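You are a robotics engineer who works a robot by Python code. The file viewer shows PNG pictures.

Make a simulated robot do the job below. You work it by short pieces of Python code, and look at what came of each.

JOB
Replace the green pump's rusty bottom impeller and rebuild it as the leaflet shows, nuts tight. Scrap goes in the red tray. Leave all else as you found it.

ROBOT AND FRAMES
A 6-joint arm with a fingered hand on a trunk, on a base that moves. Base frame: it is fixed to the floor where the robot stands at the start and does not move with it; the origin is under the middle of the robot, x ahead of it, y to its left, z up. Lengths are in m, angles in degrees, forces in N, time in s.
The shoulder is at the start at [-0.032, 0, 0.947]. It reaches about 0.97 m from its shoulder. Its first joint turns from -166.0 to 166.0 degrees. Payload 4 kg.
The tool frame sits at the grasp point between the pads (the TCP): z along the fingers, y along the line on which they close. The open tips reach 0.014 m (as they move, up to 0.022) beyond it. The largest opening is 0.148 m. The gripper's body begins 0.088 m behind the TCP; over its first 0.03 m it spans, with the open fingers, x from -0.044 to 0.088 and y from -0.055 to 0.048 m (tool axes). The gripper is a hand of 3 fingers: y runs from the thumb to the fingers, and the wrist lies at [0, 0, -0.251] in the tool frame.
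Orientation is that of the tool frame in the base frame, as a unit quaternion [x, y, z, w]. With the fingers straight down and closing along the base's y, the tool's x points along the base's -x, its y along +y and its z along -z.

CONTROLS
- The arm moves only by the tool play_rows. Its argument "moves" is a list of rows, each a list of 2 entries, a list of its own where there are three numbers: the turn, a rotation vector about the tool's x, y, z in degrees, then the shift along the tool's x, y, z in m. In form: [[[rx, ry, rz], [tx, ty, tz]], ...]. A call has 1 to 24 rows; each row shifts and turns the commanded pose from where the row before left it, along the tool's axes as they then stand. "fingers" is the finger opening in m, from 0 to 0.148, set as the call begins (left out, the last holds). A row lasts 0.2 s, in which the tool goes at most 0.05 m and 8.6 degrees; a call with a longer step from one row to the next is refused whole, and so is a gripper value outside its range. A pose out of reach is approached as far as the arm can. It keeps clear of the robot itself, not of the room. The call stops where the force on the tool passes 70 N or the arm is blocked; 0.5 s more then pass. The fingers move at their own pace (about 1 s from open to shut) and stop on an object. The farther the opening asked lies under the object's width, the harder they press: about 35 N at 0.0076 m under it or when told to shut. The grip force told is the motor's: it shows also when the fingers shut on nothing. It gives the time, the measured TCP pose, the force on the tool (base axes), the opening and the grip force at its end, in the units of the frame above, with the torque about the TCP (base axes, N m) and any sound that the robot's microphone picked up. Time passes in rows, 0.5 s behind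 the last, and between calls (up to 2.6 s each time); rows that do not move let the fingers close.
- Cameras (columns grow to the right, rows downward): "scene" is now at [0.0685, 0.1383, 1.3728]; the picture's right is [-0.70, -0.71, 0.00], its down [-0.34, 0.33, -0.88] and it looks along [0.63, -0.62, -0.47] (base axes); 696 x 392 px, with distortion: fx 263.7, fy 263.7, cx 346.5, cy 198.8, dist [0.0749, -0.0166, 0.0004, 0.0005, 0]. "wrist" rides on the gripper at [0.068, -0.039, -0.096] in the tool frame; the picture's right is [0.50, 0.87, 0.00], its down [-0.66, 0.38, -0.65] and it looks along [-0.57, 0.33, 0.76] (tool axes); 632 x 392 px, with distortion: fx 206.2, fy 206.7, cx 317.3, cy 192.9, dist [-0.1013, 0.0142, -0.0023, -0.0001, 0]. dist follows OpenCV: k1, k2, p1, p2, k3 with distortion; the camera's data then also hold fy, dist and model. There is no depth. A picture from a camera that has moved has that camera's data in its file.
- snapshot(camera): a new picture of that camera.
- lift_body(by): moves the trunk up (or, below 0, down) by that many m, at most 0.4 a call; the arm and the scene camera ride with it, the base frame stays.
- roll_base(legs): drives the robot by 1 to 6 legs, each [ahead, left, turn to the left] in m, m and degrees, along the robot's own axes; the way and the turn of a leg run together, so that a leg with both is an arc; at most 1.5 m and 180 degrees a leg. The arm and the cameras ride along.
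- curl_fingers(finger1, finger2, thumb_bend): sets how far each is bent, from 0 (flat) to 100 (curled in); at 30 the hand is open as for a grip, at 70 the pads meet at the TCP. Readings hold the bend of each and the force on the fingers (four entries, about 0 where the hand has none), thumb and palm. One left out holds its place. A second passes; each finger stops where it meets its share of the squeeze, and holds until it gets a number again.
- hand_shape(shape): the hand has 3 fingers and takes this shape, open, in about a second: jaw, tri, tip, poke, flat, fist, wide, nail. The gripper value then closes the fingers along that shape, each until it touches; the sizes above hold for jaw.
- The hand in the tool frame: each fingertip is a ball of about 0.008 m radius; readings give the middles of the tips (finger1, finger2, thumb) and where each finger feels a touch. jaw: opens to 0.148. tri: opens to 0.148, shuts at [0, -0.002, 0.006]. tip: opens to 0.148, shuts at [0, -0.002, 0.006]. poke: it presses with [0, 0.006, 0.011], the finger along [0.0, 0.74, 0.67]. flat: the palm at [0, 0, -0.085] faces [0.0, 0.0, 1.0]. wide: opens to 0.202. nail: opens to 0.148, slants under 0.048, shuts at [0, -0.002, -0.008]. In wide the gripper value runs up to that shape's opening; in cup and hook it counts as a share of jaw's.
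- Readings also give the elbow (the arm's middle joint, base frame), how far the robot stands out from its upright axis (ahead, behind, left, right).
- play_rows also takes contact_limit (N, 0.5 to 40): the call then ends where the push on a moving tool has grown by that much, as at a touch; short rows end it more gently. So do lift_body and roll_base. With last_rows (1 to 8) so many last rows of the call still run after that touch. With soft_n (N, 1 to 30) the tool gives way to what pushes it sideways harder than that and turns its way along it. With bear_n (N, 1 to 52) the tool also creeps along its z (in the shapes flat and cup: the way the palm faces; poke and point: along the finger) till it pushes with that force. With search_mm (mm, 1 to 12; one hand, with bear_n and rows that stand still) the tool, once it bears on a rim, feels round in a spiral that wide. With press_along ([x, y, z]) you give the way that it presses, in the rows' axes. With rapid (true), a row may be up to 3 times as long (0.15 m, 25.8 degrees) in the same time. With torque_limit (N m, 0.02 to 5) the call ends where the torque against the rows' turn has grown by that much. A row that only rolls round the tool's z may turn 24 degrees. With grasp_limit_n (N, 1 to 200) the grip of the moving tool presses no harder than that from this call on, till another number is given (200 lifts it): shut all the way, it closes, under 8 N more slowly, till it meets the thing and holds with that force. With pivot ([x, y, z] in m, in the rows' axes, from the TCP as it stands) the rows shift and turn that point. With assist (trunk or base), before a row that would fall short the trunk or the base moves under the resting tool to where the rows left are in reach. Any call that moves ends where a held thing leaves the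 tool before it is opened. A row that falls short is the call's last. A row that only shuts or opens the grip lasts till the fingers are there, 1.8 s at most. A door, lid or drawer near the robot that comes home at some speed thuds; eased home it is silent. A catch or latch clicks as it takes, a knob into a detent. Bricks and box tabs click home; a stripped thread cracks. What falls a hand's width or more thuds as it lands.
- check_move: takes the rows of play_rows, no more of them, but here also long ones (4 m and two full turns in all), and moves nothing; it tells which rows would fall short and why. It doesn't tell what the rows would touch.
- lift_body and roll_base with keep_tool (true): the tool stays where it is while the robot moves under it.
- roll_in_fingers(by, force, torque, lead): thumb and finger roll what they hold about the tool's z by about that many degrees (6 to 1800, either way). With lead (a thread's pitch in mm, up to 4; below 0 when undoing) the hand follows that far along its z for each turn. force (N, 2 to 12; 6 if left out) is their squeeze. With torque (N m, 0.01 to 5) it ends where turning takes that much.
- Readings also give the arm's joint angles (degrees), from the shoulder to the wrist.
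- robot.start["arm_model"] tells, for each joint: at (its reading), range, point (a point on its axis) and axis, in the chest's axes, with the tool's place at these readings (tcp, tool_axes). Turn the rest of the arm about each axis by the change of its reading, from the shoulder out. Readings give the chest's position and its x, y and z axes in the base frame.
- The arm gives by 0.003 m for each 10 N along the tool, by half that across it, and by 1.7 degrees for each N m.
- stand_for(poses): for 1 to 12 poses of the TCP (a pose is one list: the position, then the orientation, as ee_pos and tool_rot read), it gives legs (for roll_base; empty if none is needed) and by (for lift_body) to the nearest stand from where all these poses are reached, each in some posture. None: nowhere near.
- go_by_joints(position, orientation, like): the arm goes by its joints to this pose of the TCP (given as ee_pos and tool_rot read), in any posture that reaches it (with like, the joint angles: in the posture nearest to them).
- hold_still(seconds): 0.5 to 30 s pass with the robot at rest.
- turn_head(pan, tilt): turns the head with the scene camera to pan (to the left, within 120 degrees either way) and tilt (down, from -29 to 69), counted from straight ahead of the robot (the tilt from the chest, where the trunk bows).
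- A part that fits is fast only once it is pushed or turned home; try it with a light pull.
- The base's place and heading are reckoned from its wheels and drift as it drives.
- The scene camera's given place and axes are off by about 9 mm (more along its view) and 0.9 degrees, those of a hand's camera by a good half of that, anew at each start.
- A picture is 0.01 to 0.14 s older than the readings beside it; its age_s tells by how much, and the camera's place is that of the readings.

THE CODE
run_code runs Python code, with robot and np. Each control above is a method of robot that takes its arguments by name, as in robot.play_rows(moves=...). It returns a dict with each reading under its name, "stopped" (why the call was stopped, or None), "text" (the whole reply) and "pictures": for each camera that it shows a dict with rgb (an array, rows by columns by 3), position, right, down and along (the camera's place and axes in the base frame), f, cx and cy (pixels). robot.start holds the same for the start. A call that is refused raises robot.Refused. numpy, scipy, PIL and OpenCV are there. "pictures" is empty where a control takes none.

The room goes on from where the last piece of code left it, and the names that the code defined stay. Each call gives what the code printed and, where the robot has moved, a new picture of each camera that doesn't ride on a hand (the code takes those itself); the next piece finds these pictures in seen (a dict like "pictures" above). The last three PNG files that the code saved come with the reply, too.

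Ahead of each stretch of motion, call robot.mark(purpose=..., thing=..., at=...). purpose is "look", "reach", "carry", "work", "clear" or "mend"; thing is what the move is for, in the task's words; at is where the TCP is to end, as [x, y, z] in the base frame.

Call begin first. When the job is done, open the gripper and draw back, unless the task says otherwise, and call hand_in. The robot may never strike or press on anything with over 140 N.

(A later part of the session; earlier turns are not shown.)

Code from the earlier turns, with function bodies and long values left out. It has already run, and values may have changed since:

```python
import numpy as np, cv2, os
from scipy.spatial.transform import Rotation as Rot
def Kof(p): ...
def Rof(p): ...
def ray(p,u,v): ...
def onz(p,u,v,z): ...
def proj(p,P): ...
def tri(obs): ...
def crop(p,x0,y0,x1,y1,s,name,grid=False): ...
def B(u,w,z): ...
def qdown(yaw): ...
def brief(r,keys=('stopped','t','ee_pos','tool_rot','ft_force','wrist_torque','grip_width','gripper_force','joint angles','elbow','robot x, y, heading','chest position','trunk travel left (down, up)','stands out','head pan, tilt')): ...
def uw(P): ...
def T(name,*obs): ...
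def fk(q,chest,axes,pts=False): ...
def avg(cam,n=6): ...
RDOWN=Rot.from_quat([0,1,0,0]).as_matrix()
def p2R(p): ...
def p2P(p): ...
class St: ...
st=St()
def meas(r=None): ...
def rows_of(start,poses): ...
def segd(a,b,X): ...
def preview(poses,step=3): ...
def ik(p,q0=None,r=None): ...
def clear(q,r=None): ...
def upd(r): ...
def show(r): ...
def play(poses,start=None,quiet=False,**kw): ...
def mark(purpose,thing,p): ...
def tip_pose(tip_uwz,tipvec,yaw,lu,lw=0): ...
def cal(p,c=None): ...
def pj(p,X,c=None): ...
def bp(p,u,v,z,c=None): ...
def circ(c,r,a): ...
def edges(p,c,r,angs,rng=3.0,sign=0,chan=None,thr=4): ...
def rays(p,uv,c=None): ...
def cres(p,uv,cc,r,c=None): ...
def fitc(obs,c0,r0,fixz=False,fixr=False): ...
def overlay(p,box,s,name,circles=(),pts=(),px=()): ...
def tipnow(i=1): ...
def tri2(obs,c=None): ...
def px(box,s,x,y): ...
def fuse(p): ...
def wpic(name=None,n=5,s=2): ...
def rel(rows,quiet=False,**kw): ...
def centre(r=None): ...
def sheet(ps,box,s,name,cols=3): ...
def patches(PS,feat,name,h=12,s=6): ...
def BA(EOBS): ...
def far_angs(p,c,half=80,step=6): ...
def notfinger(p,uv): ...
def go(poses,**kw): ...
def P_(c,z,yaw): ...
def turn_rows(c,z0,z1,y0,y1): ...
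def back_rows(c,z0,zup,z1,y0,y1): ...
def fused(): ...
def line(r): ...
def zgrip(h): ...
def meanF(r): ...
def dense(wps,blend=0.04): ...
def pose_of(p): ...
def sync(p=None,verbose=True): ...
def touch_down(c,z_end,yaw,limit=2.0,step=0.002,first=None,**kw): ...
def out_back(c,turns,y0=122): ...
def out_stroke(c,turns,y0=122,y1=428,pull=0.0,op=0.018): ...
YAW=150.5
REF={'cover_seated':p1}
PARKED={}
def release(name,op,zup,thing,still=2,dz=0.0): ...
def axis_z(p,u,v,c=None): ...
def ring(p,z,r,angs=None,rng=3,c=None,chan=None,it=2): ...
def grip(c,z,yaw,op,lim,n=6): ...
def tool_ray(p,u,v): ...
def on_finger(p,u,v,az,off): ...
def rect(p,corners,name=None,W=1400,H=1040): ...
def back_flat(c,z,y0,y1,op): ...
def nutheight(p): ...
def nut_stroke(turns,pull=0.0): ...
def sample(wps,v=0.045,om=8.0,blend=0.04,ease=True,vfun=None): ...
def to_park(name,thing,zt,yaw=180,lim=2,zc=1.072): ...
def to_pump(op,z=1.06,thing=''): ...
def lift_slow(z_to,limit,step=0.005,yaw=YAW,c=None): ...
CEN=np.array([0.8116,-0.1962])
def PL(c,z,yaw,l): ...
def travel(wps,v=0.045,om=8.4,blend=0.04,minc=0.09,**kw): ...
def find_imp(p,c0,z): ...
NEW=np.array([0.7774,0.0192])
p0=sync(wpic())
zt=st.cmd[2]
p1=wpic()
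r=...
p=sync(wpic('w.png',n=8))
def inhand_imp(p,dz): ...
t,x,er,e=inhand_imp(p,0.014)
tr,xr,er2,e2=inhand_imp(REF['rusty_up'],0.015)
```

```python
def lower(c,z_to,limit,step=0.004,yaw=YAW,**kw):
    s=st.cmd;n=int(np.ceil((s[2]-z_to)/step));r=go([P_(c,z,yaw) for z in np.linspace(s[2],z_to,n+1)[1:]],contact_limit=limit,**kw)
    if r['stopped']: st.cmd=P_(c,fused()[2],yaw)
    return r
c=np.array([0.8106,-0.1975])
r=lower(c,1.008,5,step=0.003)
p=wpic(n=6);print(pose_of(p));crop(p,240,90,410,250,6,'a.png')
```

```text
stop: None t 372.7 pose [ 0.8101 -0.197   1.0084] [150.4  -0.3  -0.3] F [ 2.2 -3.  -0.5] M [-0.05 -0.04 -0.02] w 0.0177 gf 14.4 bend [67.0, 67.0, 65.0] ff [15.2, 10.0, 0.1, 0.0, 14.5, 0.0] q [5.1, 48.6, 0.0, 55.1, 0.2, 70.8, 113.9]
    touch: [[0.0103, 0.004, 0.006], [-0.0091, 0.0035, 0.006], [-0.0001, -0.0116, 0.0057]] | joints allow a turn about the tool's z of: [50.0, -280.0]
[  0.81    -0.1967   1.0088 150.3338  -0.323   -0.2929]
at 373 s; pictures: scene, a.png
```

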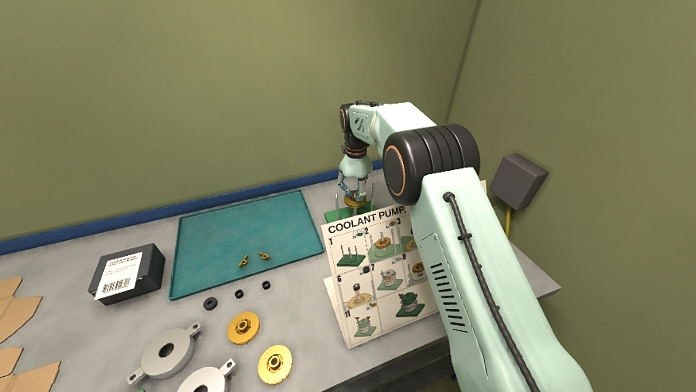

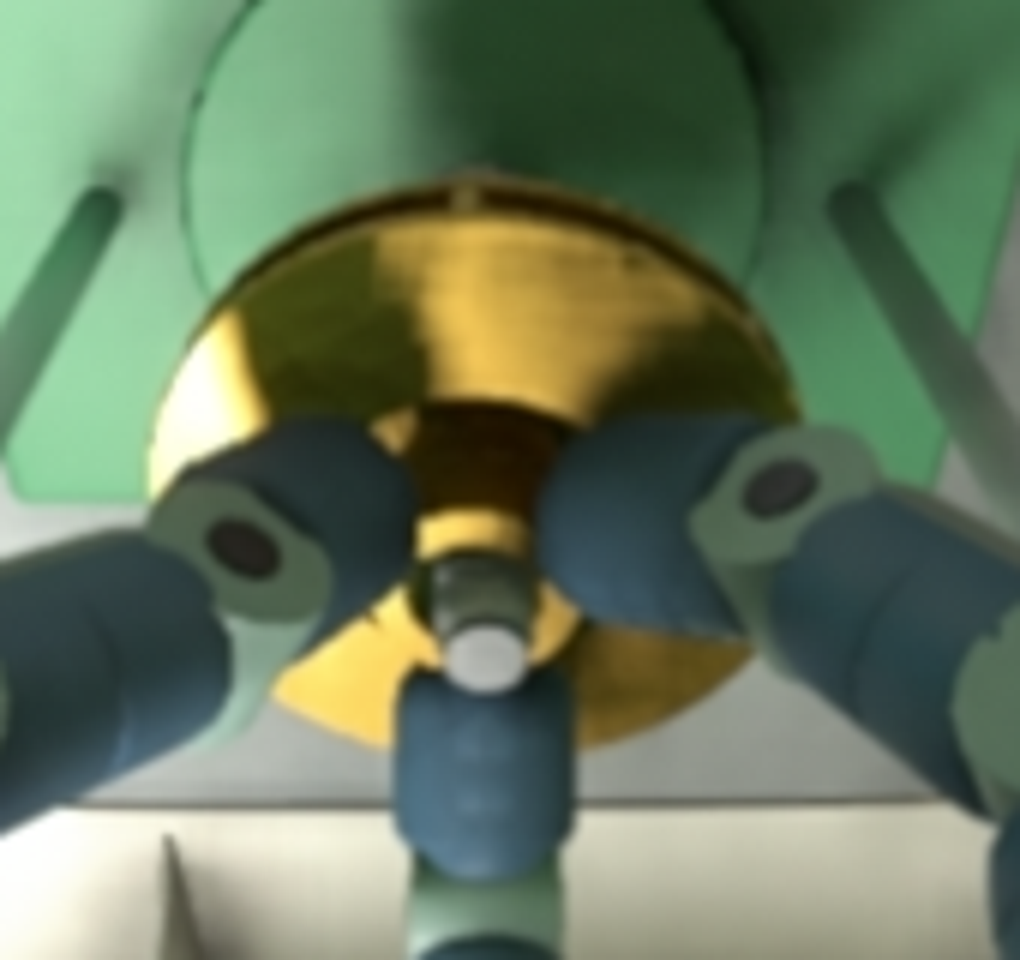

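```python
c=c+[0.0007,-0.0008]
r=lower(c,0.930,7,step=0.004)
p=wpic(n=6);print(pose_of(p));sheet([REF['rusty_seated'],p],(245,110,405,270),5,'a.png')
```

```text
stop: stopped in row 20: the force on the tool changed by as much as was asked; the commanded pose now lies on the row's line, as far along as the tool got t 377.3 pose [ 0.811  -0.1984  0.9362] [150.4  -0.4  -0.3] F [-0.5  0.2 -0.2] M [ 0.   -0.01  0.  ] w 0.0181 gf 13.9 bend [67.0, 66.0, 65.0] ff [11.7, 11.1, 0.0, 0.0, 16.7, 0.0] q [5.2, 53.4, 0.0, 57.6, 0.4, 63.4, 113.6]
    touch: [[0.0098, 0.003, 0.0052], [-0.0102, 0.0039, 0.0054], [-0.0007, -0.0118, 0.0043]] | joints allow a turn about the tool's z of: [60.0, -280.0] | stopped in row 20: the force on the tool changed by as much as was asked; the commanded pose now lies on the row's line, as far along as the tool got
[  0.8115  -0.1982   0.9375 150.3737  -0.3129  -0.1983]
at 377 s; pictures: scene, a.png
```

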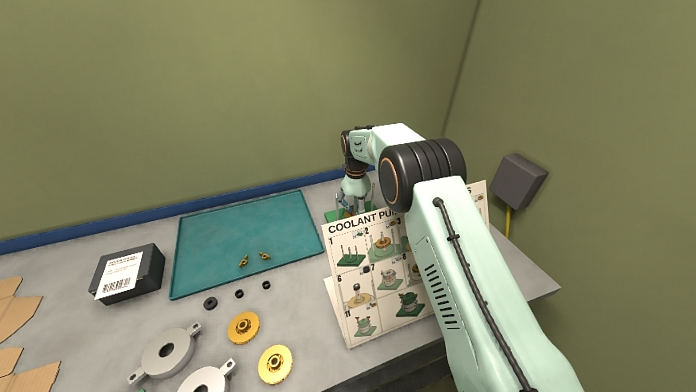

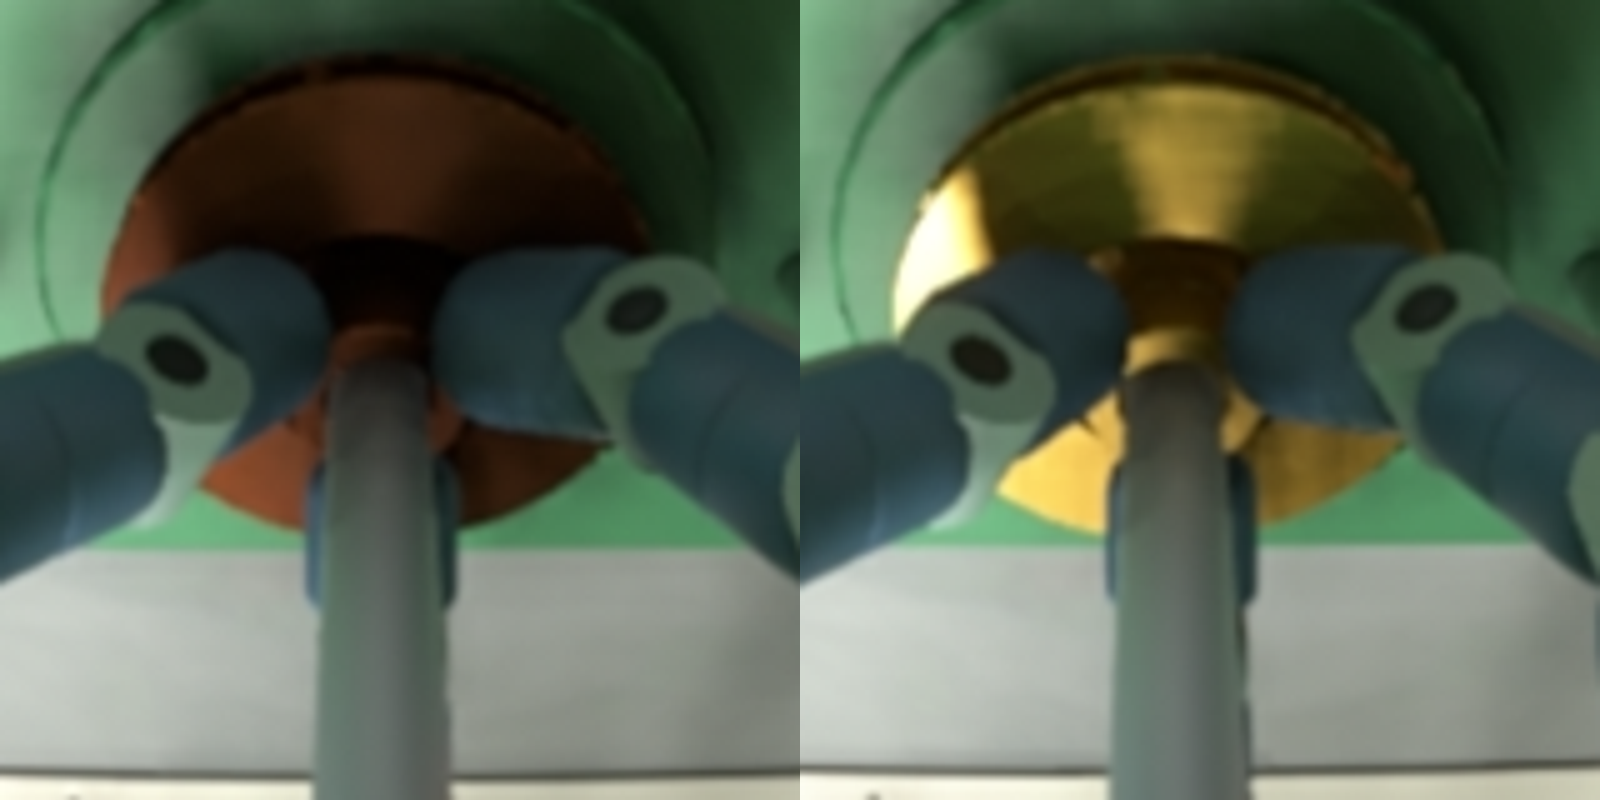

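```python
import inspect
sheet([PARKED[k]['after'] for k in ['sl1','casing1','imp2','sl2','casing2','imp3','nut','cover']],(0,0,632,392),1,'a.png',cols=2)
sheet([PARKED[k]['pic'] for k in ['sl1','casing1','imp2','sl2','casing2','imp3','nut','cover']],(0,0,632,392),1,'b.png',cols=2)
for k in PARKED: print(k,np.round(pose_of(PARKED[k]['after']),4))
```

```text
cover [  0.4701   0.4198   0.9815 179.9619   0.1306   0.171 ]
nut [  0.6717   0.2594   0.9311 229.9863   0.1127  -0.0764]
imp3 [  0.4753   0.1263   0.94   179.9463   0.1289  -0.2707]
casing2 [  0.4691   0.2653   0.955  180.0613  -0.0861  -0.3111]
sl2 [  0.6709   0.1912   0.9249 179.891    0.1012   0.128 ]
imp2 [  0.5817   0.1842   0.9405 179.6114  -0.1874   0.2957]
casing1 [  0.58     0.3349   0.9582 180.2402  -0.0459  -0.1512]
sl1 [  0.6738   0.1221   0.9249 180.0701   0.1062   0.009 ]
at 377 s; pictures: a.png, b.png
```

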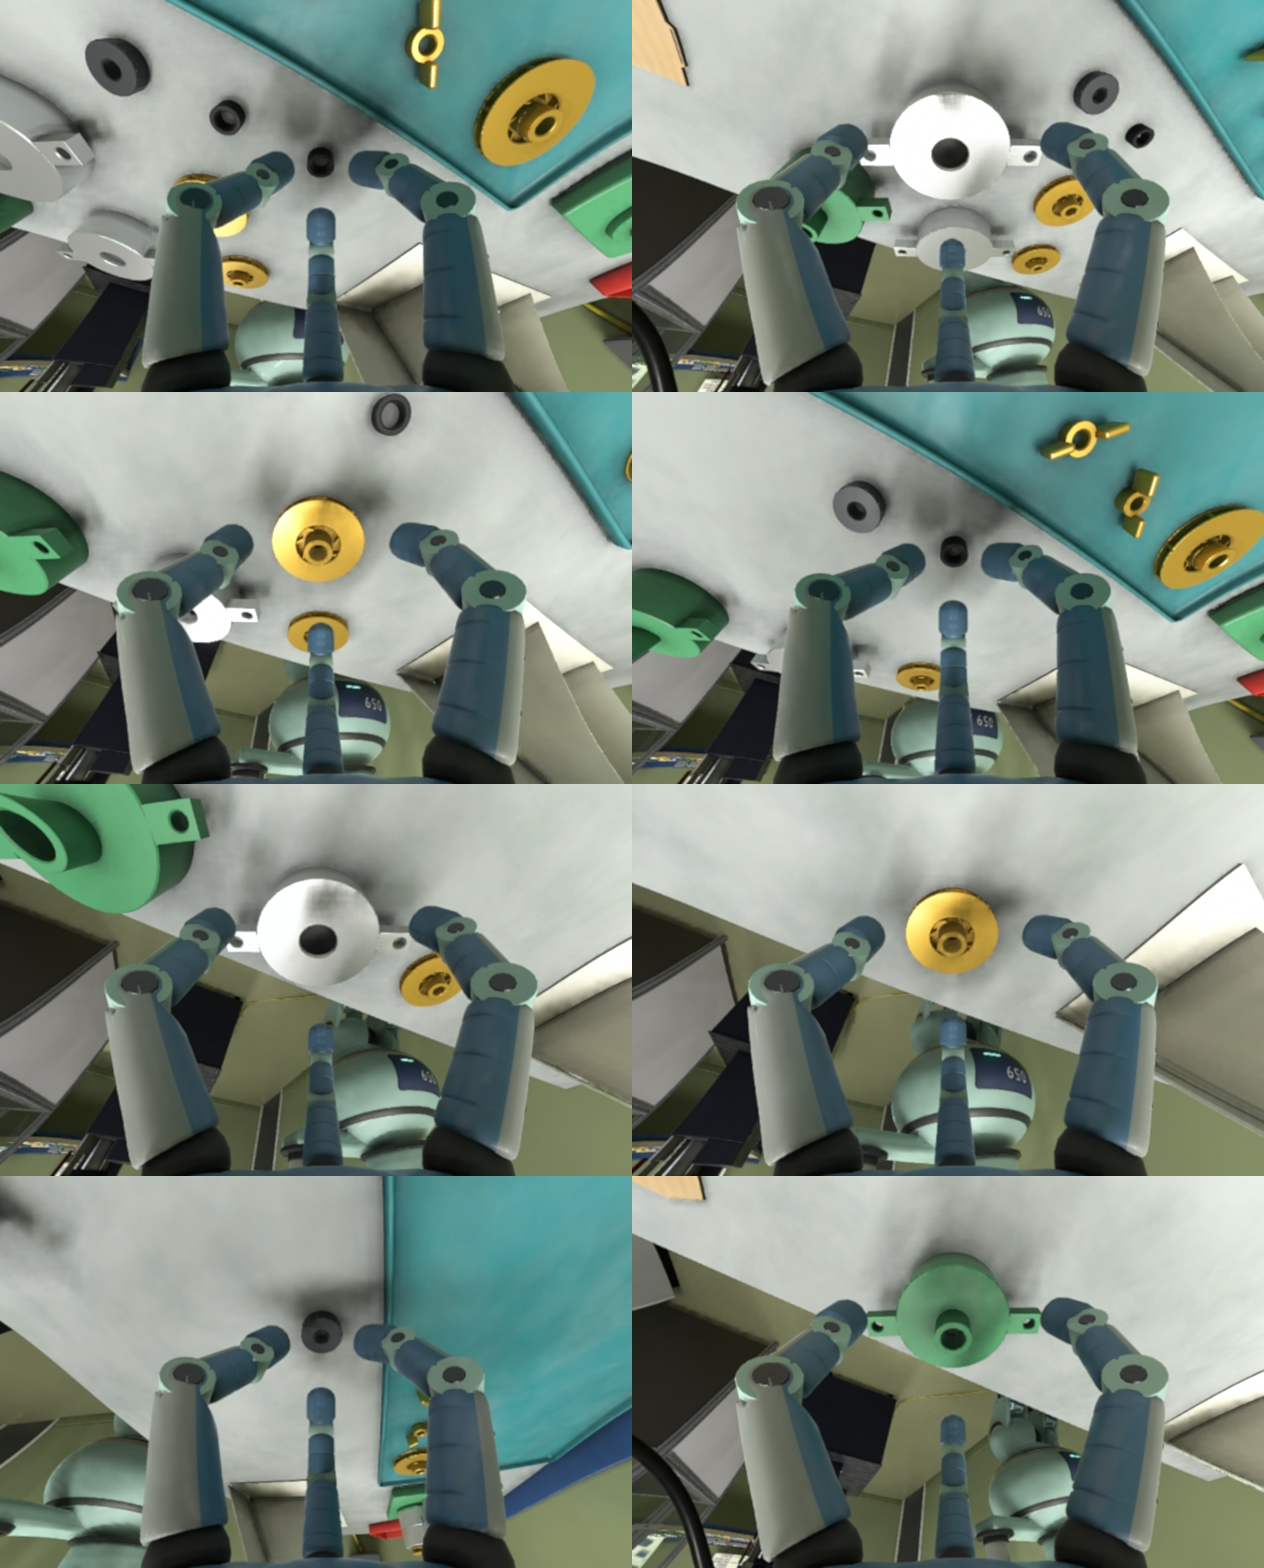

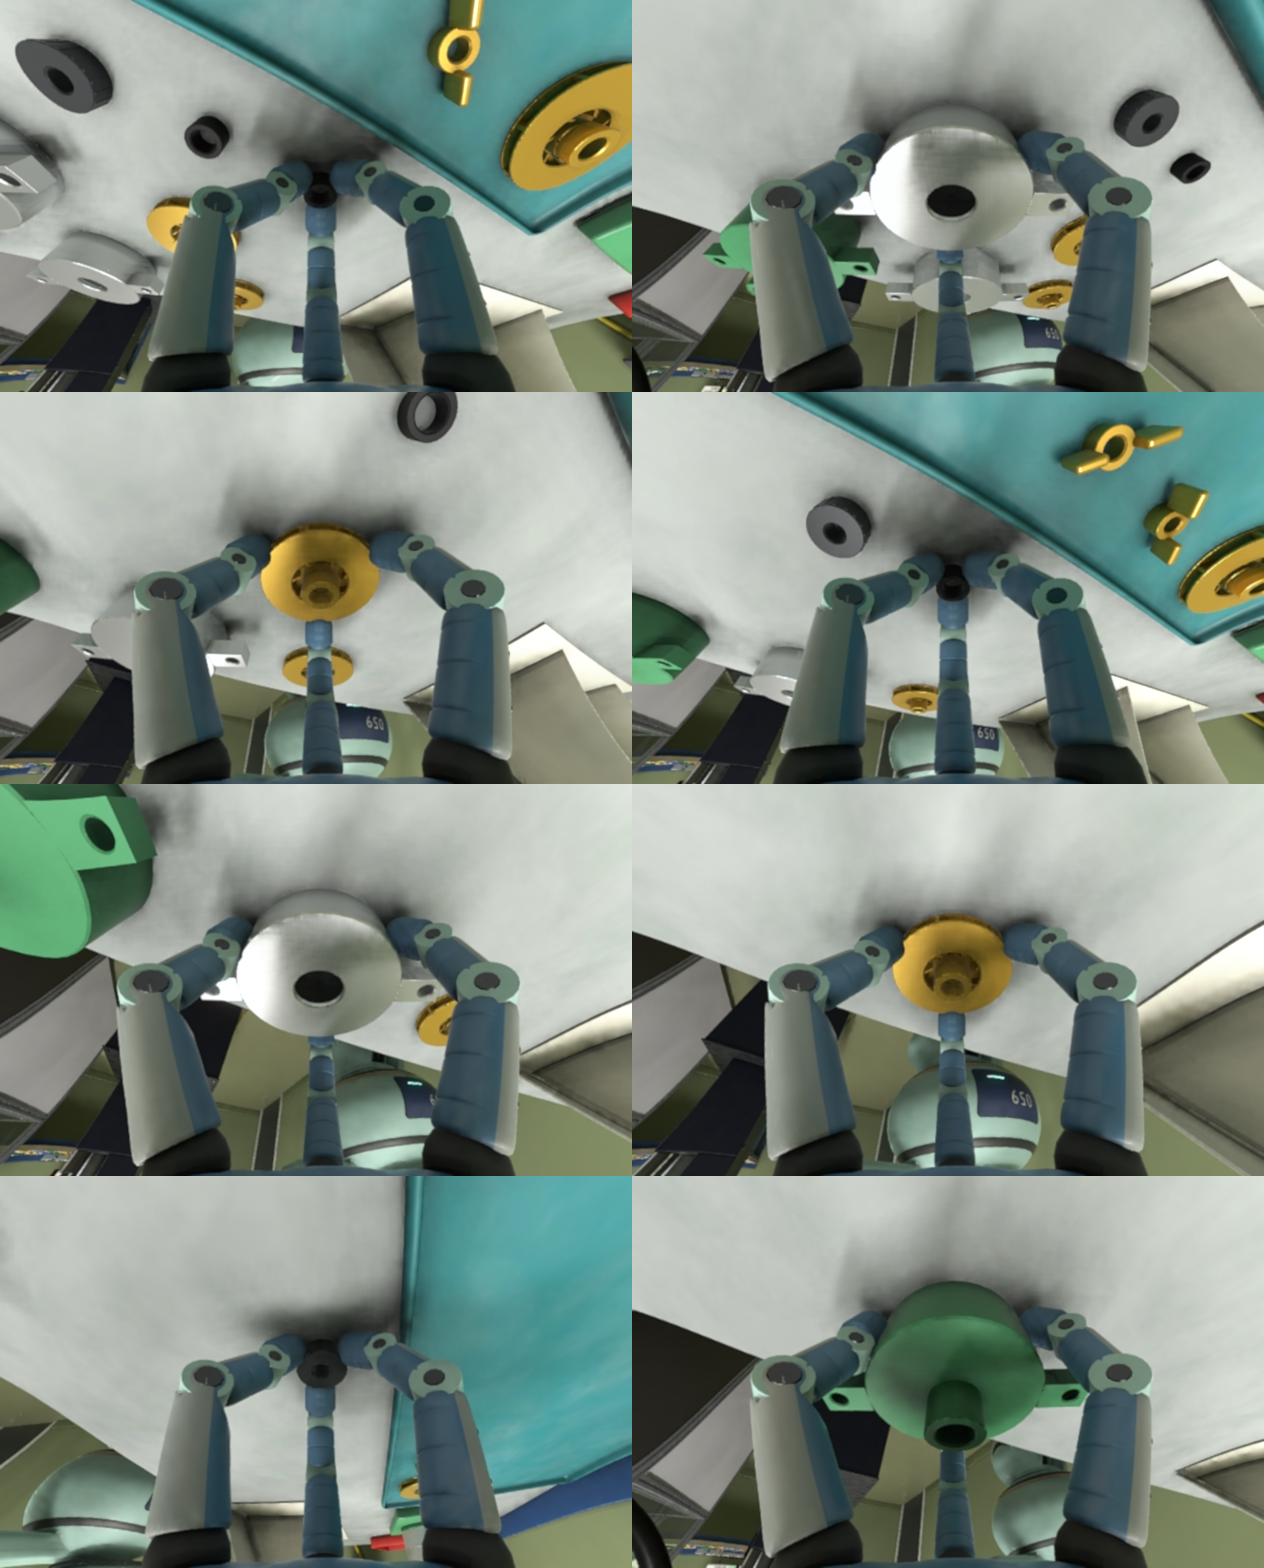

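```python
s=st.cmd.copy();c=s[:2]
REF['new_seated']=wpic()
mark('clear','new impeller',P_(CEN,1.05,YAW))
rows=[P_(c,s[2]+0.001,YAW)]*2+list(sample([P_(c,s[2]+0.001,YAW),P_(c,1.05,YAW)],v=0.03))
r=go(rows,fingers=0.038,quiet=True);line(r)
R1=sync(wpic(n=6))
def to_part(name,thing,z,op,yaw=180,c=None):
    c=PARKED[name]['pose'][:2] if c is None else c
    mark('reach',thing,P_(c,z,yaw))
    via=(0.77,0.07) if c[0]>0.6 else (0.75,0.12)
    s=st.cmd
    r=travel([P_(s[:2]+[0,0.015],1.072,s[3]),P_(via,1.072,s[3]+0.4*(yaw-s[3])),P_(c,max(1.0,z+0.04),yaw),P_(c,z,yaw)],blend=[0.012,0.13,0.04],fingers=op,quiet=True);line(r)
    return sync(wpic(n=8))
p=to_part('sl1','lower sleeve',0.925,0.038)
sheet([R1,p],(160,40,480,280),2.5,'a.png',cols=2)
crop(PARKED['sl1']['after'],160,40,480,280,2.5,'b.png')
print(np.round(st.cmd,4))
```

```text
None 380.4 [ 0.8129 -0.1987  1.0497] 150.4 F [ 0.1  0.9 -0.7] Mz -0.01 w 0.0385 ff [0.0, 0.0, 0.1] []
sync [ 1.1 -0.2 -0.2] [-0.16 -0.29 -0.26]
None 383.4 [0.6719 0.1215 0.9248] 180.3 F [-0.8  0.  -0.7] Mz 0.05 w 0.0385 ff [0.0, 0.0, 0.0] []
sync [-2.4 -0.1  0.2] [0.27 0.09 0.07]
[  0.6717   0.1211   0.9252 180.2702   0.0899   0.0733]
at 383 s; pictures: scene, a.png, b.png
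```

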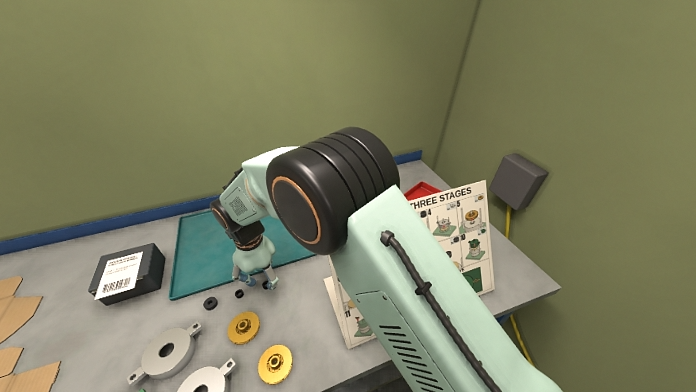

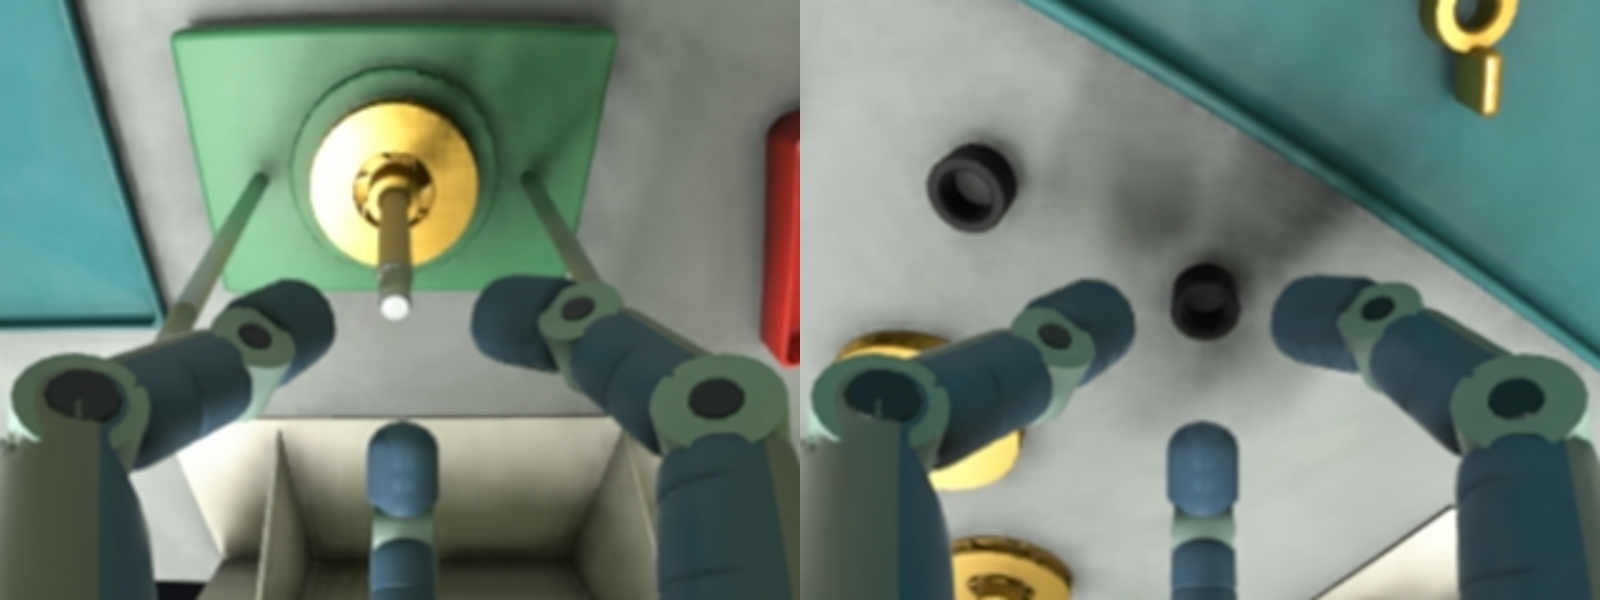

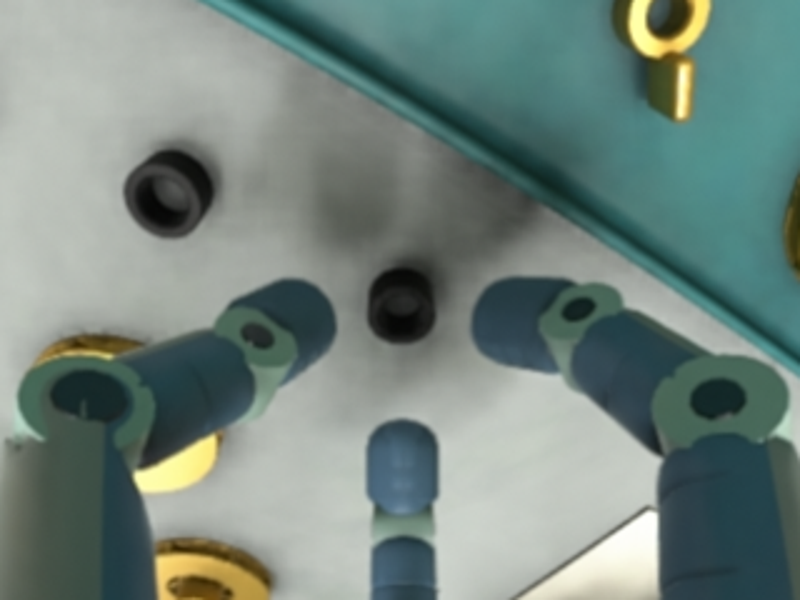

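```python
c=np.array([0.6742,0.1214])
mark('reach','lower sleeve',P_(c,0.8958,180))
r=go(list(sample([st.cmd,P_(c,0.912,180),P_(c,0.9025,180)],v=0.012,blend=0.003)),quiet=True);line(r)
r=touch_down(c,0.8965,180,limit=2,quiet=True);line(r)
p1=wpic()
r=grip(c,0.8957,180,0.010,10,n=5)
p2=wpic()
sheet([p1,p2,PARKED['sl1']['pic'],REF['sl1_up']],(260,140,380,240),6,'a.png',cols=2)
print(np.round(pose_of(p2),4))
```

```text
None 384.3 [0.6748 0.1231 0.9032] 180.3 F [ 0.6  0.  -0.3] Mz 0.0 w 0.0385 ff [0.0, 0.0, 0.1] []
None 385.4 [0.6748 0.1226 0.897 ] 180.2 F [-0.2 -0.2  0. ] Mz 0.02 w 0.0385 ff [0.0, 0.0, 0.0] []
stop: None t 387.0 pose [0.6746 0.1231 0.8965] [180.2   0.2   0. ] F [-0.8  0.  -0.2] M [-0.06  0.01 -0.02] w 0.0185 gf 10.0 bend [67.0, 67.0, 65.0] ff [7.4, 7.5, 0.0, 0.1, 8.1, 0.0] q [-26.4, 44.3, 0.0, 85.4, -3.7, 44.8, 118.0]
    mean force: [0.13, -0.04, 0.0] | touch: [[0.0073, 0.0029, 0.005], [-0.0088, 0.0035, 0.0052], [0.0001, -0.01, 0.0046]] | joints allow a turn about the tool's z of: [50.0, -290.0]
   tips [[0.0113, 0.0064, 0.0053], [-0.0129, 0.0078, 0.0051], [0.0001, -0.0154, 0.0046]] (array([-0.0013, -0.0009]), 0.014542000362636292) [0.1357 0.0099 0.    ]
[  0.675    0.1223   0.897  180.2016   0.2391   0.093 ]
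at 387 s; pictures: scene, a.png
```

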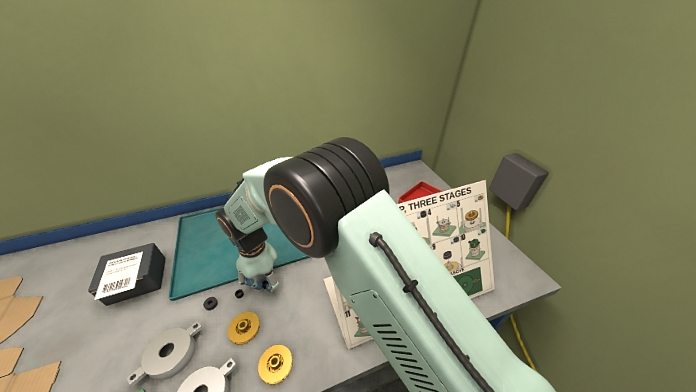

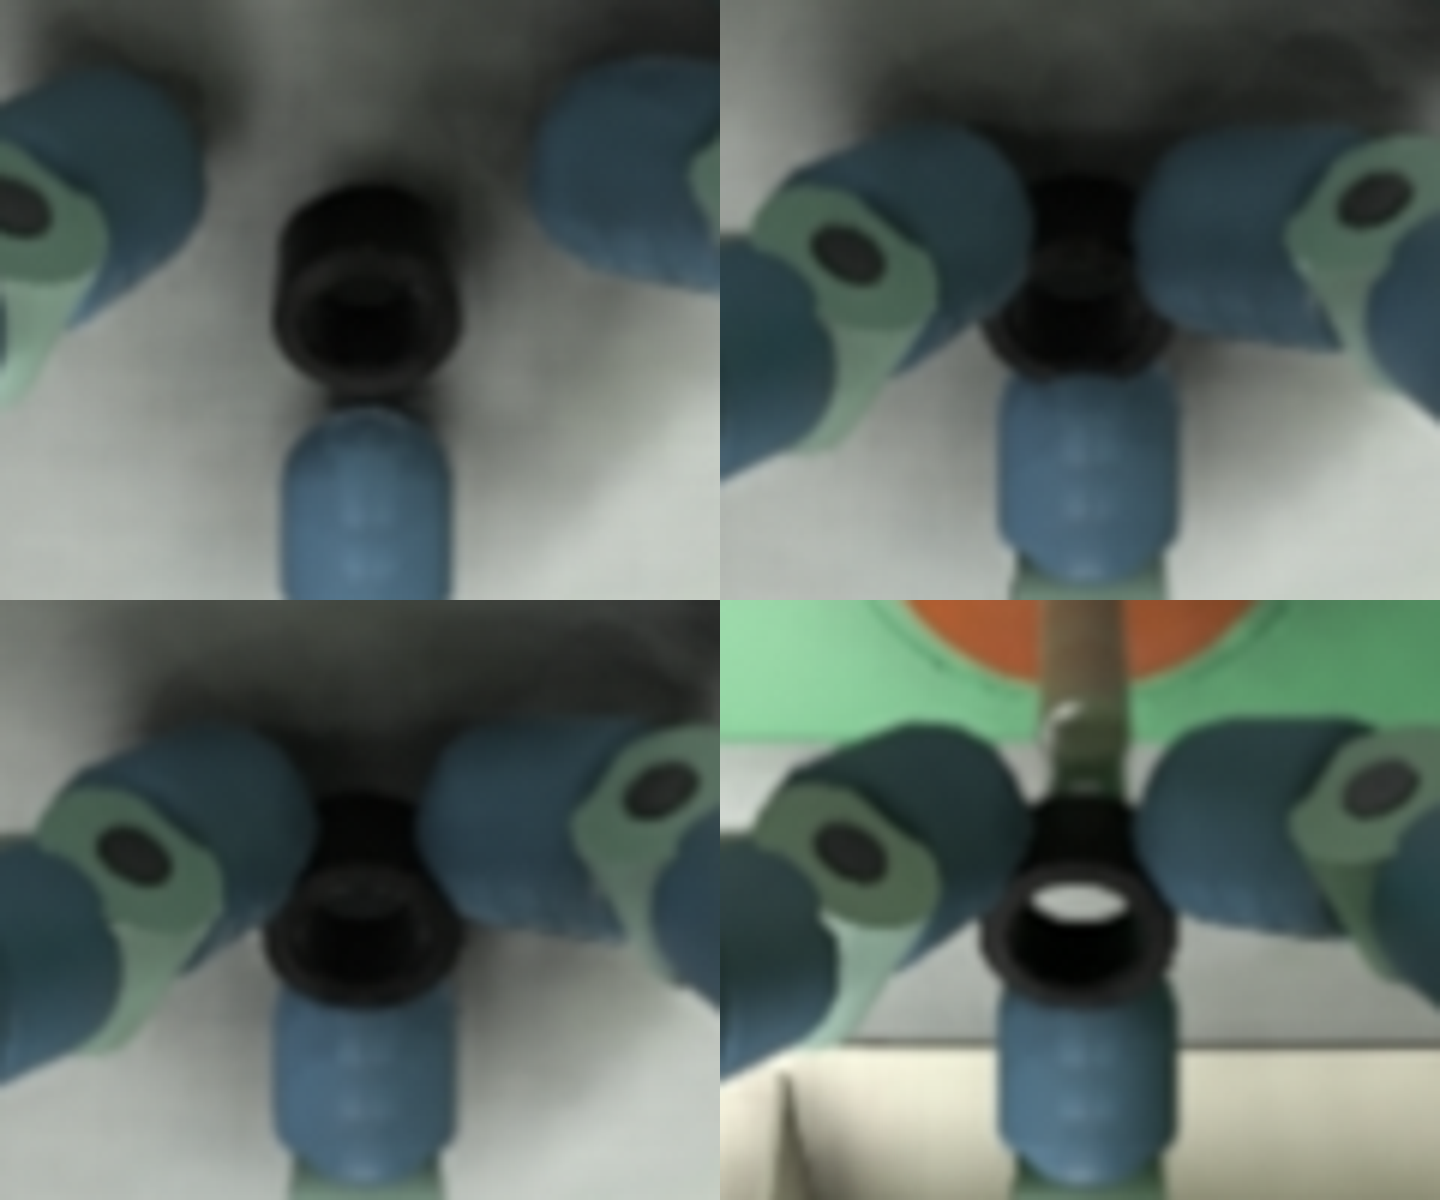

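```python
for k in ['sl1_seated','sl1_up','sl2_seated','sl2_up','rusty_seated','new_seated','imp2_seated','imp2_up','imp3_seated','imp3_up','casing1_seated','casing1_flush','casing1_up','casing2_seated','casing2_flush','casing2_up','cover_seated','cover_up','sl3_seated','nut_up']:
    q=REF[k];cc,rr=centre(q['r']);print(k,np.round(pose_of(q),4),np.round(cc*1000,1),np.round((q['P']+q['Rt']@np.r_[cc,0.005])[:2],4))
def tcp_for(target,off,yaw):
    Rm=Rot.from_euler('z',yaw,degrees=True).as_matrix()@RDOWN
    return np.array(target)-(Rm@np.r_[off[:2],0])[:2]
def carry_pump(thing,c,z,yaw=YAW,zc=1.072,zend=None,lift=0.012):
    s=st.cmd;mark('carry',thing,P_(c,z if zend is None else zend,yaw))
    via=np.array((0.77,0.07) if s[0]>0.6 else (0.75,0.12));d=(via-s[:2])/np.linalg.norm(via-s[:2])
    wps=[P_(s[:2],s[2]+0.04,s[3]),P_(s[:2]+d*0.02,1.01,s[3]),P_(via,zc,yaw+0.4*(s[3]-yaw)),P_(c,zc,yaw),P_(c,z,yaw)]
    r=travel(wps,v=0.04,blend=[0.015,0.04,0.13,0.015],quiet=True);line(r)
    return sync(wpic(n=8))
cT=tcp_for(CEN,centre()[0],YAW);print(cT)
```

```text
sl1_seated [  0.8119  -0.1959   0.9445 150.4294   0.1245  -0.0763] [-0.6 -0.6] [ 0.8117 -0.1952]
sl1_up [  0.8131  -0.1963   1.0333 150.8746  -0.1378   0.0351] [-0.4 -0.6] [ 0.8131 -0.1956]
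sl2_seated [  0.8111  -0.1969   0.9762 150.3791   0.1896  -0.1199] [ 0.3 -0.1] [ 0.8114 -0.1969]
sl2_up [  0.8115  -0.1979   1.031  150.3697   0.2026  -0.1232] [-0.2 -0. ] [ 0.8113 -0.1977]
rusty_seated [  0.8105  -0.1965   0.9368 150.472    0.0821   0.1341] [ 0.2 -0.6] [ 0.811 -0.196]
new_seated [  0.8115  -0.1982   0.9375 150.3737  -0.3129  -0.1983] [ 0.3 -1. ] [ 0.8122 -0.1974]
imp2_seated [  0.8111  -0.1966   0.9562 150.1131   0.0311   0.1252] [0.4 2.3] [ 0.8103 -0.1987]
imp2_up [  0.8117  -0.196    1.0348 150.5476   0.0654   0.1517] [-1.1 -0.9] [ 0.8112 -0.1946]
imp3_seated [  0.8113  -0.1965   0.9895 150.467    0.0609  -0.0277] [-0.   0.5] [ 0.811  -0.1969]
imp3_up [  0.8105  -0.1967   1.0335 150.4199  -0.058    0.1163] [-0.2  0.2] [ 0.8102 -0.1968]
casing1_seated [  0.8118  -0.1962   0.9349 150.6824  -0.3286   0.1816] [-1.4 -0.2] [ 0.8106 -0.1953]
casing1_flush [  0.8126  -0.1967   1.0274 150.716   -0.3583   0.1564] [-1.4 -0.9] [ 0.8118 -0.1952]
casing1_up [  0.8124  -0.1971   1.0462 150.6194  -0.3765   0.169 ] [-1.4 -0.9] [ 0.8115 -0.1956]
casing2_seated [  0.8115  -0.1961   0.9649 150.8626  -0.1631  -0.0378] [-1.1 -0.9] [ 0.8109 -0.1948]
casing2_flush [  0.8117  -0.1962   1.023  150.9047  -0.0982   0.0841] [-1.5 -1.1] [ 0.8109 -0.1945]
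casing2_up [  0.8111  -0.1944   1.0456 150.8055  -0.1491   0.0709] [-1.5 -1.1] [ 0.8103 -0.1926]
cover_seated [  0.8122  -0.1964   0.9968 150.2055   0.2284  -0.19  ] [-0.7  0.8] [ 0.8112 -0.1968]
cover_up [  0.8121  -0.1964   1.027  150.216    0.2415  -0.1315] [-0.8  0.8] [ 0.811  -0.1968]
sl3_seated [  0.8128  -0.1971   1.0107 150.3861  -0.3036   0.0598] [-1.2 -0.5] [ 0.812  -0.1961]
nut_up [  0.8122  -0.1963   1.0401 298.1654   0.0219  -0.0991] [0.6 0.2] [ 0.8121 -0.1957]
[ 0.8122 -0.1976]
at 387 s; pictures: none, as the robot has not moved
```

```python
cT=np.array([0.8121,-0.1972])
p=carry_pump('lower sleeve',cT,1.0345,zend=0.948)
print(np.round(st.cmd,4),centre(),st.r['fingertips'])
sheet([p,REF['sl1_up']],(270,130,370,230),7,'a.png',cols=2)
```

```text
None 390.5 [ 0.8134 -0.196   1.0339] 150.5 F [-0.5 -0.3  0.4] Mz 0.0 w 0.0175 ff [7.2, 7.8, 10.2] []
sync [ 0.7  1.2 -0.7] [-0.12 -0.09 -0.09]
[  0.8128  -0.196    1.0338 150.3789  -0.0929  -0.0889] (array([-0.0008, -0.0013]), 0.01415560138851351) [[0.0114, 0.0059, 0.005], [-0.0125, 0.0067, 0.0043], [0.0001, -0.0154, 0.0046]]
at 390 s; pictures: scene, a.png
```

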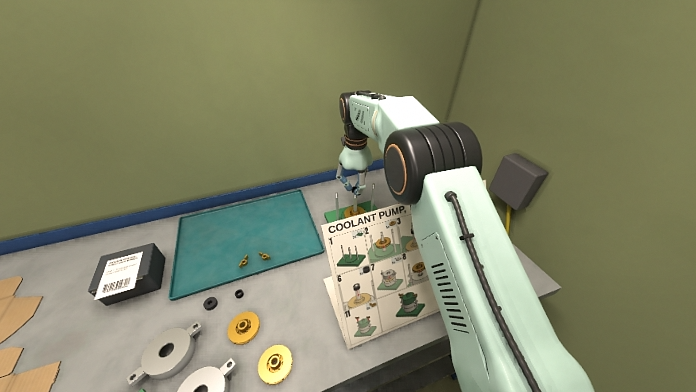

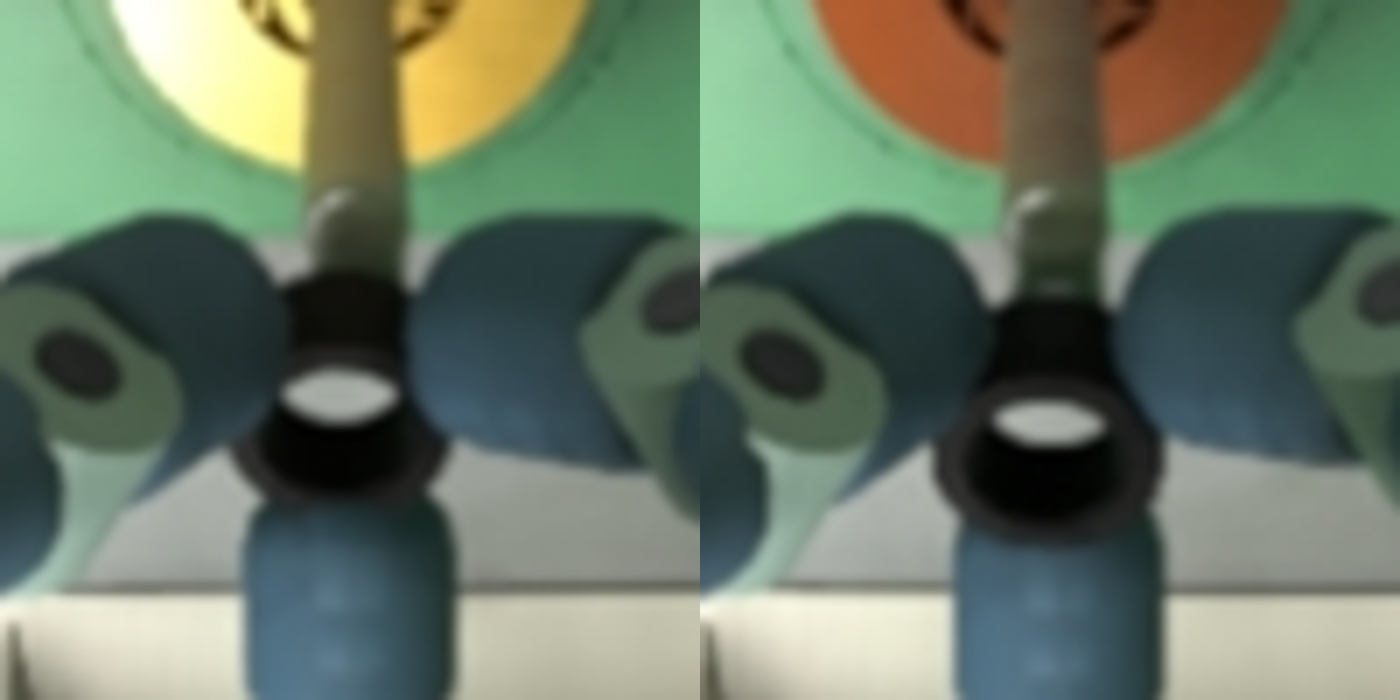

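```python
cT=np.array([0.8119,-0.1968])
mark('carry','lower sleeve',P_(cT,0.948,YAW))
r=go([P_(cT,1.032,YAW)]+[P_(cT,z,YAW) for z in np.arange(1.028,0.999,-0.004)],contact_limit=4,quiet=True);line(r)
p=wpic();print(np.round(pose_of(p),4),centre(),st.r['fingertips'])
crop(p,240,110,400,250,6,'a.png')
```

```text
None 392.8 [ 0.812  -0.1973  1.0012] 150.4 F [ 0.3 -1.9  1.8] Mz -0.01 w 0.0177 ff [8.9, 7.4, 9.9] []
[  0.8115  -0.197    1.0011 150.3482   0.0485   0.3893] (array([-0.0008, -0.0013]), 0.01415560138851351) [[0.0114, 0.0059, 0.005], [-0.0125, 0.0067, 0.0043], [0.0001, -0.0154, 0.0046]]
at 393 s; pictures: scene, a.png
```

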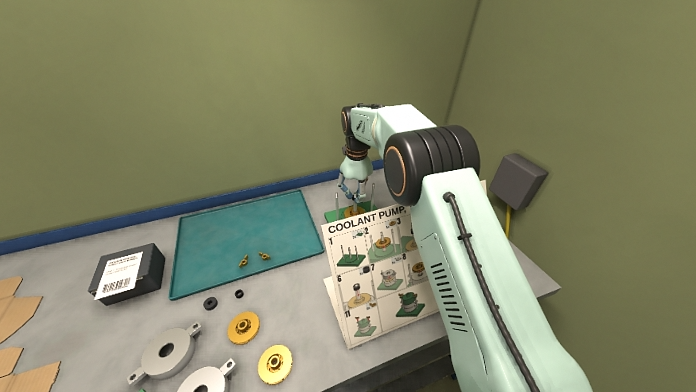

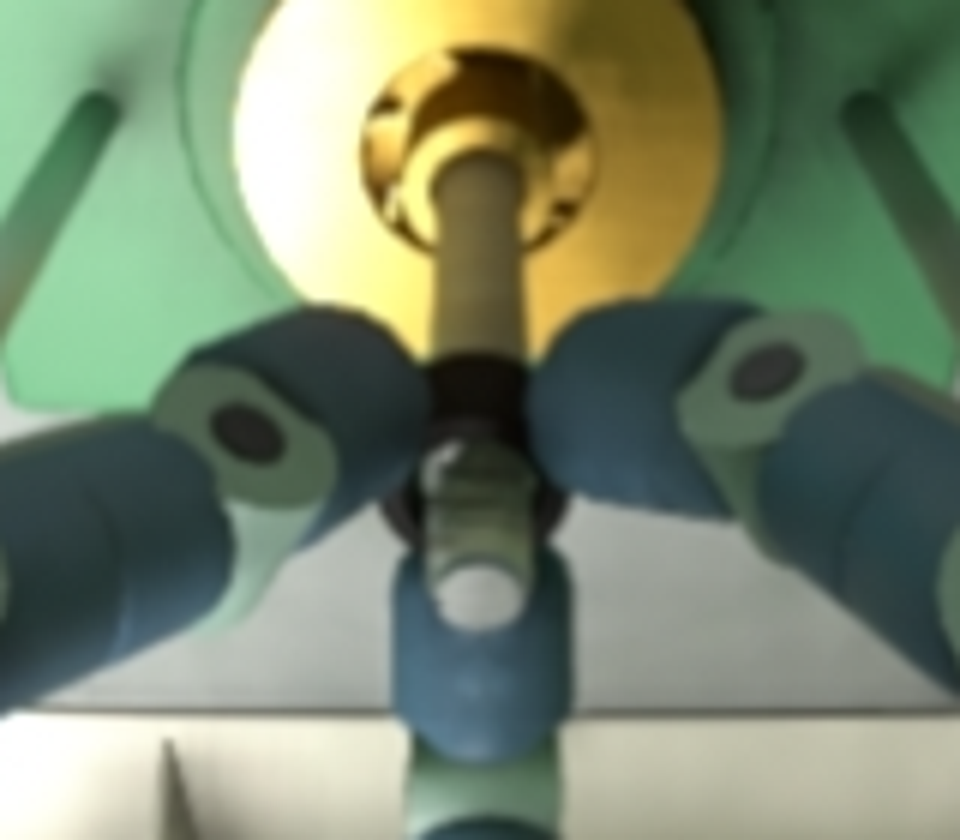

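```python
cT=np.array([0.8119,-0.1973])
r=lower(cT,0.9435,5,step=0.005,quiet=True);line(r)
p=wpic();print(np.round(pose_of(p),4),centre(),st.r['fingertips'])
sheet([p,REF['sl1_seated']],(240,110,400,280),5,'a.png',cols=2)
```

```text
None 395.4 [ 0.8118 -0.1964  0.9469] 150.4 F [ 1.4 -1.5  3.4] Mz 0.02 w 0.0177 ff [9.0, 8.1, 10.7] []
[  0.8114  -0.1966   0.947  150.3576   0.0527   0.337 ] (array([-0.0008, -0.0013]), 0.01415560138851351) [[0.0114, 0.0059, 0.005], [-0.0125, 0.0067, 0.0043], [0.0001, -0.0154, 0.0046]]
at 395 s; pictures: scene, a.png
```

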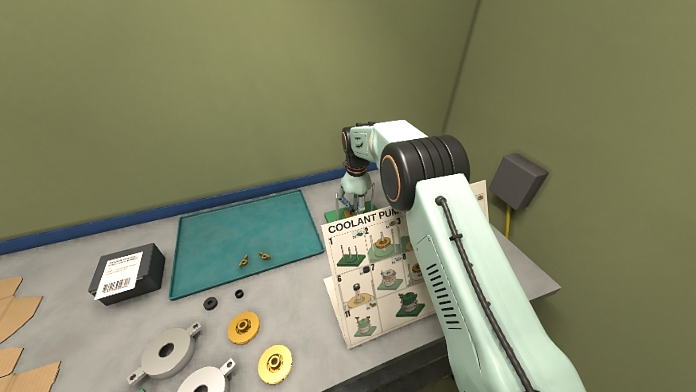

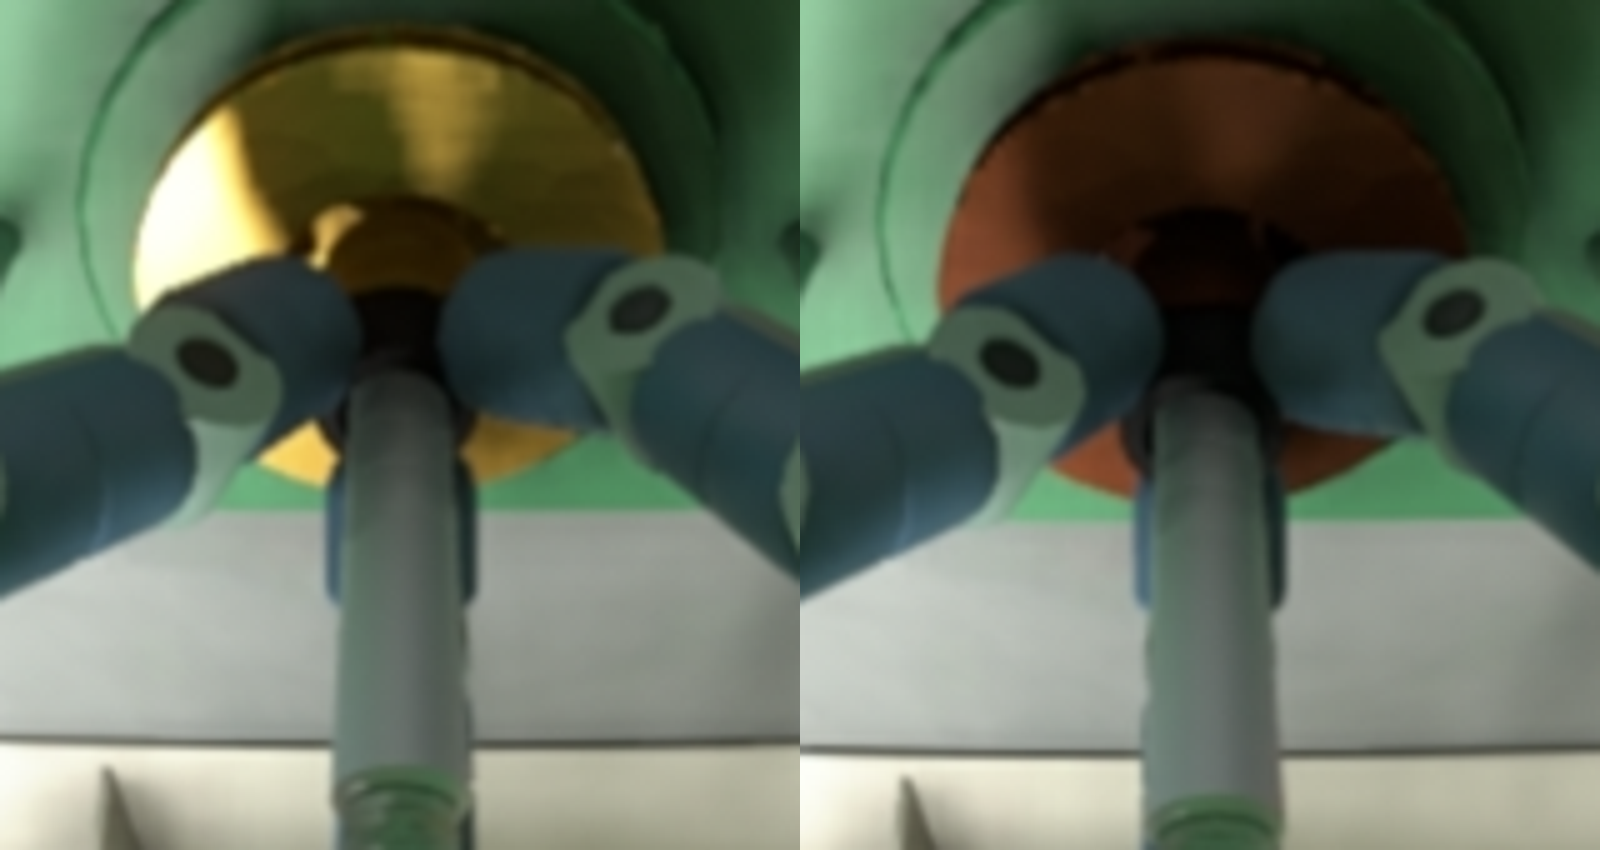

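```python
def let_go(thing,op,zup=1.05,dz=0.001,still=2):
    sync(wpic(n=1),False);s=st.cmd.copy();c=s[:2];y=s[3]
    mark('clear',thing,P_(c,zup,y))
    rows=[P_(c,s[2]+dz,y)]*still+list(sample([P_(c,s[2]+dz,y),P_(c,zup,y)],v=0.03))
    r=go(rows,fingers=op,quiet=True);line(r)
    return sync(wpic(n=6))
R2=let_go('lower sleeve',0.038)
p=to_part('casing1','lower casing',0.958,0.108)
sheet([R2,REF['sl1_before']],(220,20,420,200),4,'a.png',cols=2)
sheet([p,PARKED['casing1']['after']],(200,60,440,260),3.3,'b.png',cols=2)
print(np.round(st.cmd,4),np.round(pose_of(REF['sl1_before']),4))
```

```text
None 398.4 [ 0.8112 -0.1974  1.0472] 150.4 F [-0.8 -0.1  0.3] Mz 0.01 w 0.0377 ff [0.1, 0.1, 0.0] []
sync [-0.6 -0.6 -3. ] [-0.02 -0.03 -0.02]
None 402.2 [0.5783 0.3343 0.959 ] 180.2 F [-1.5 -0.3 -0.6] Mz -0.01 w 0.1047 ff [0.0, 0.0, 0.1] []
sync [-1.6 -1.3  0.9] [ 0.12  0.01 -0.07]
[  0.5784   0.334    0.9589 180.1189   0.011   -0.0686] [  0.811   -0.1932   0.9468 150.4053   0.0861  -0.067 ]
at 402 s; pictures: scene, a.png, b.png
```

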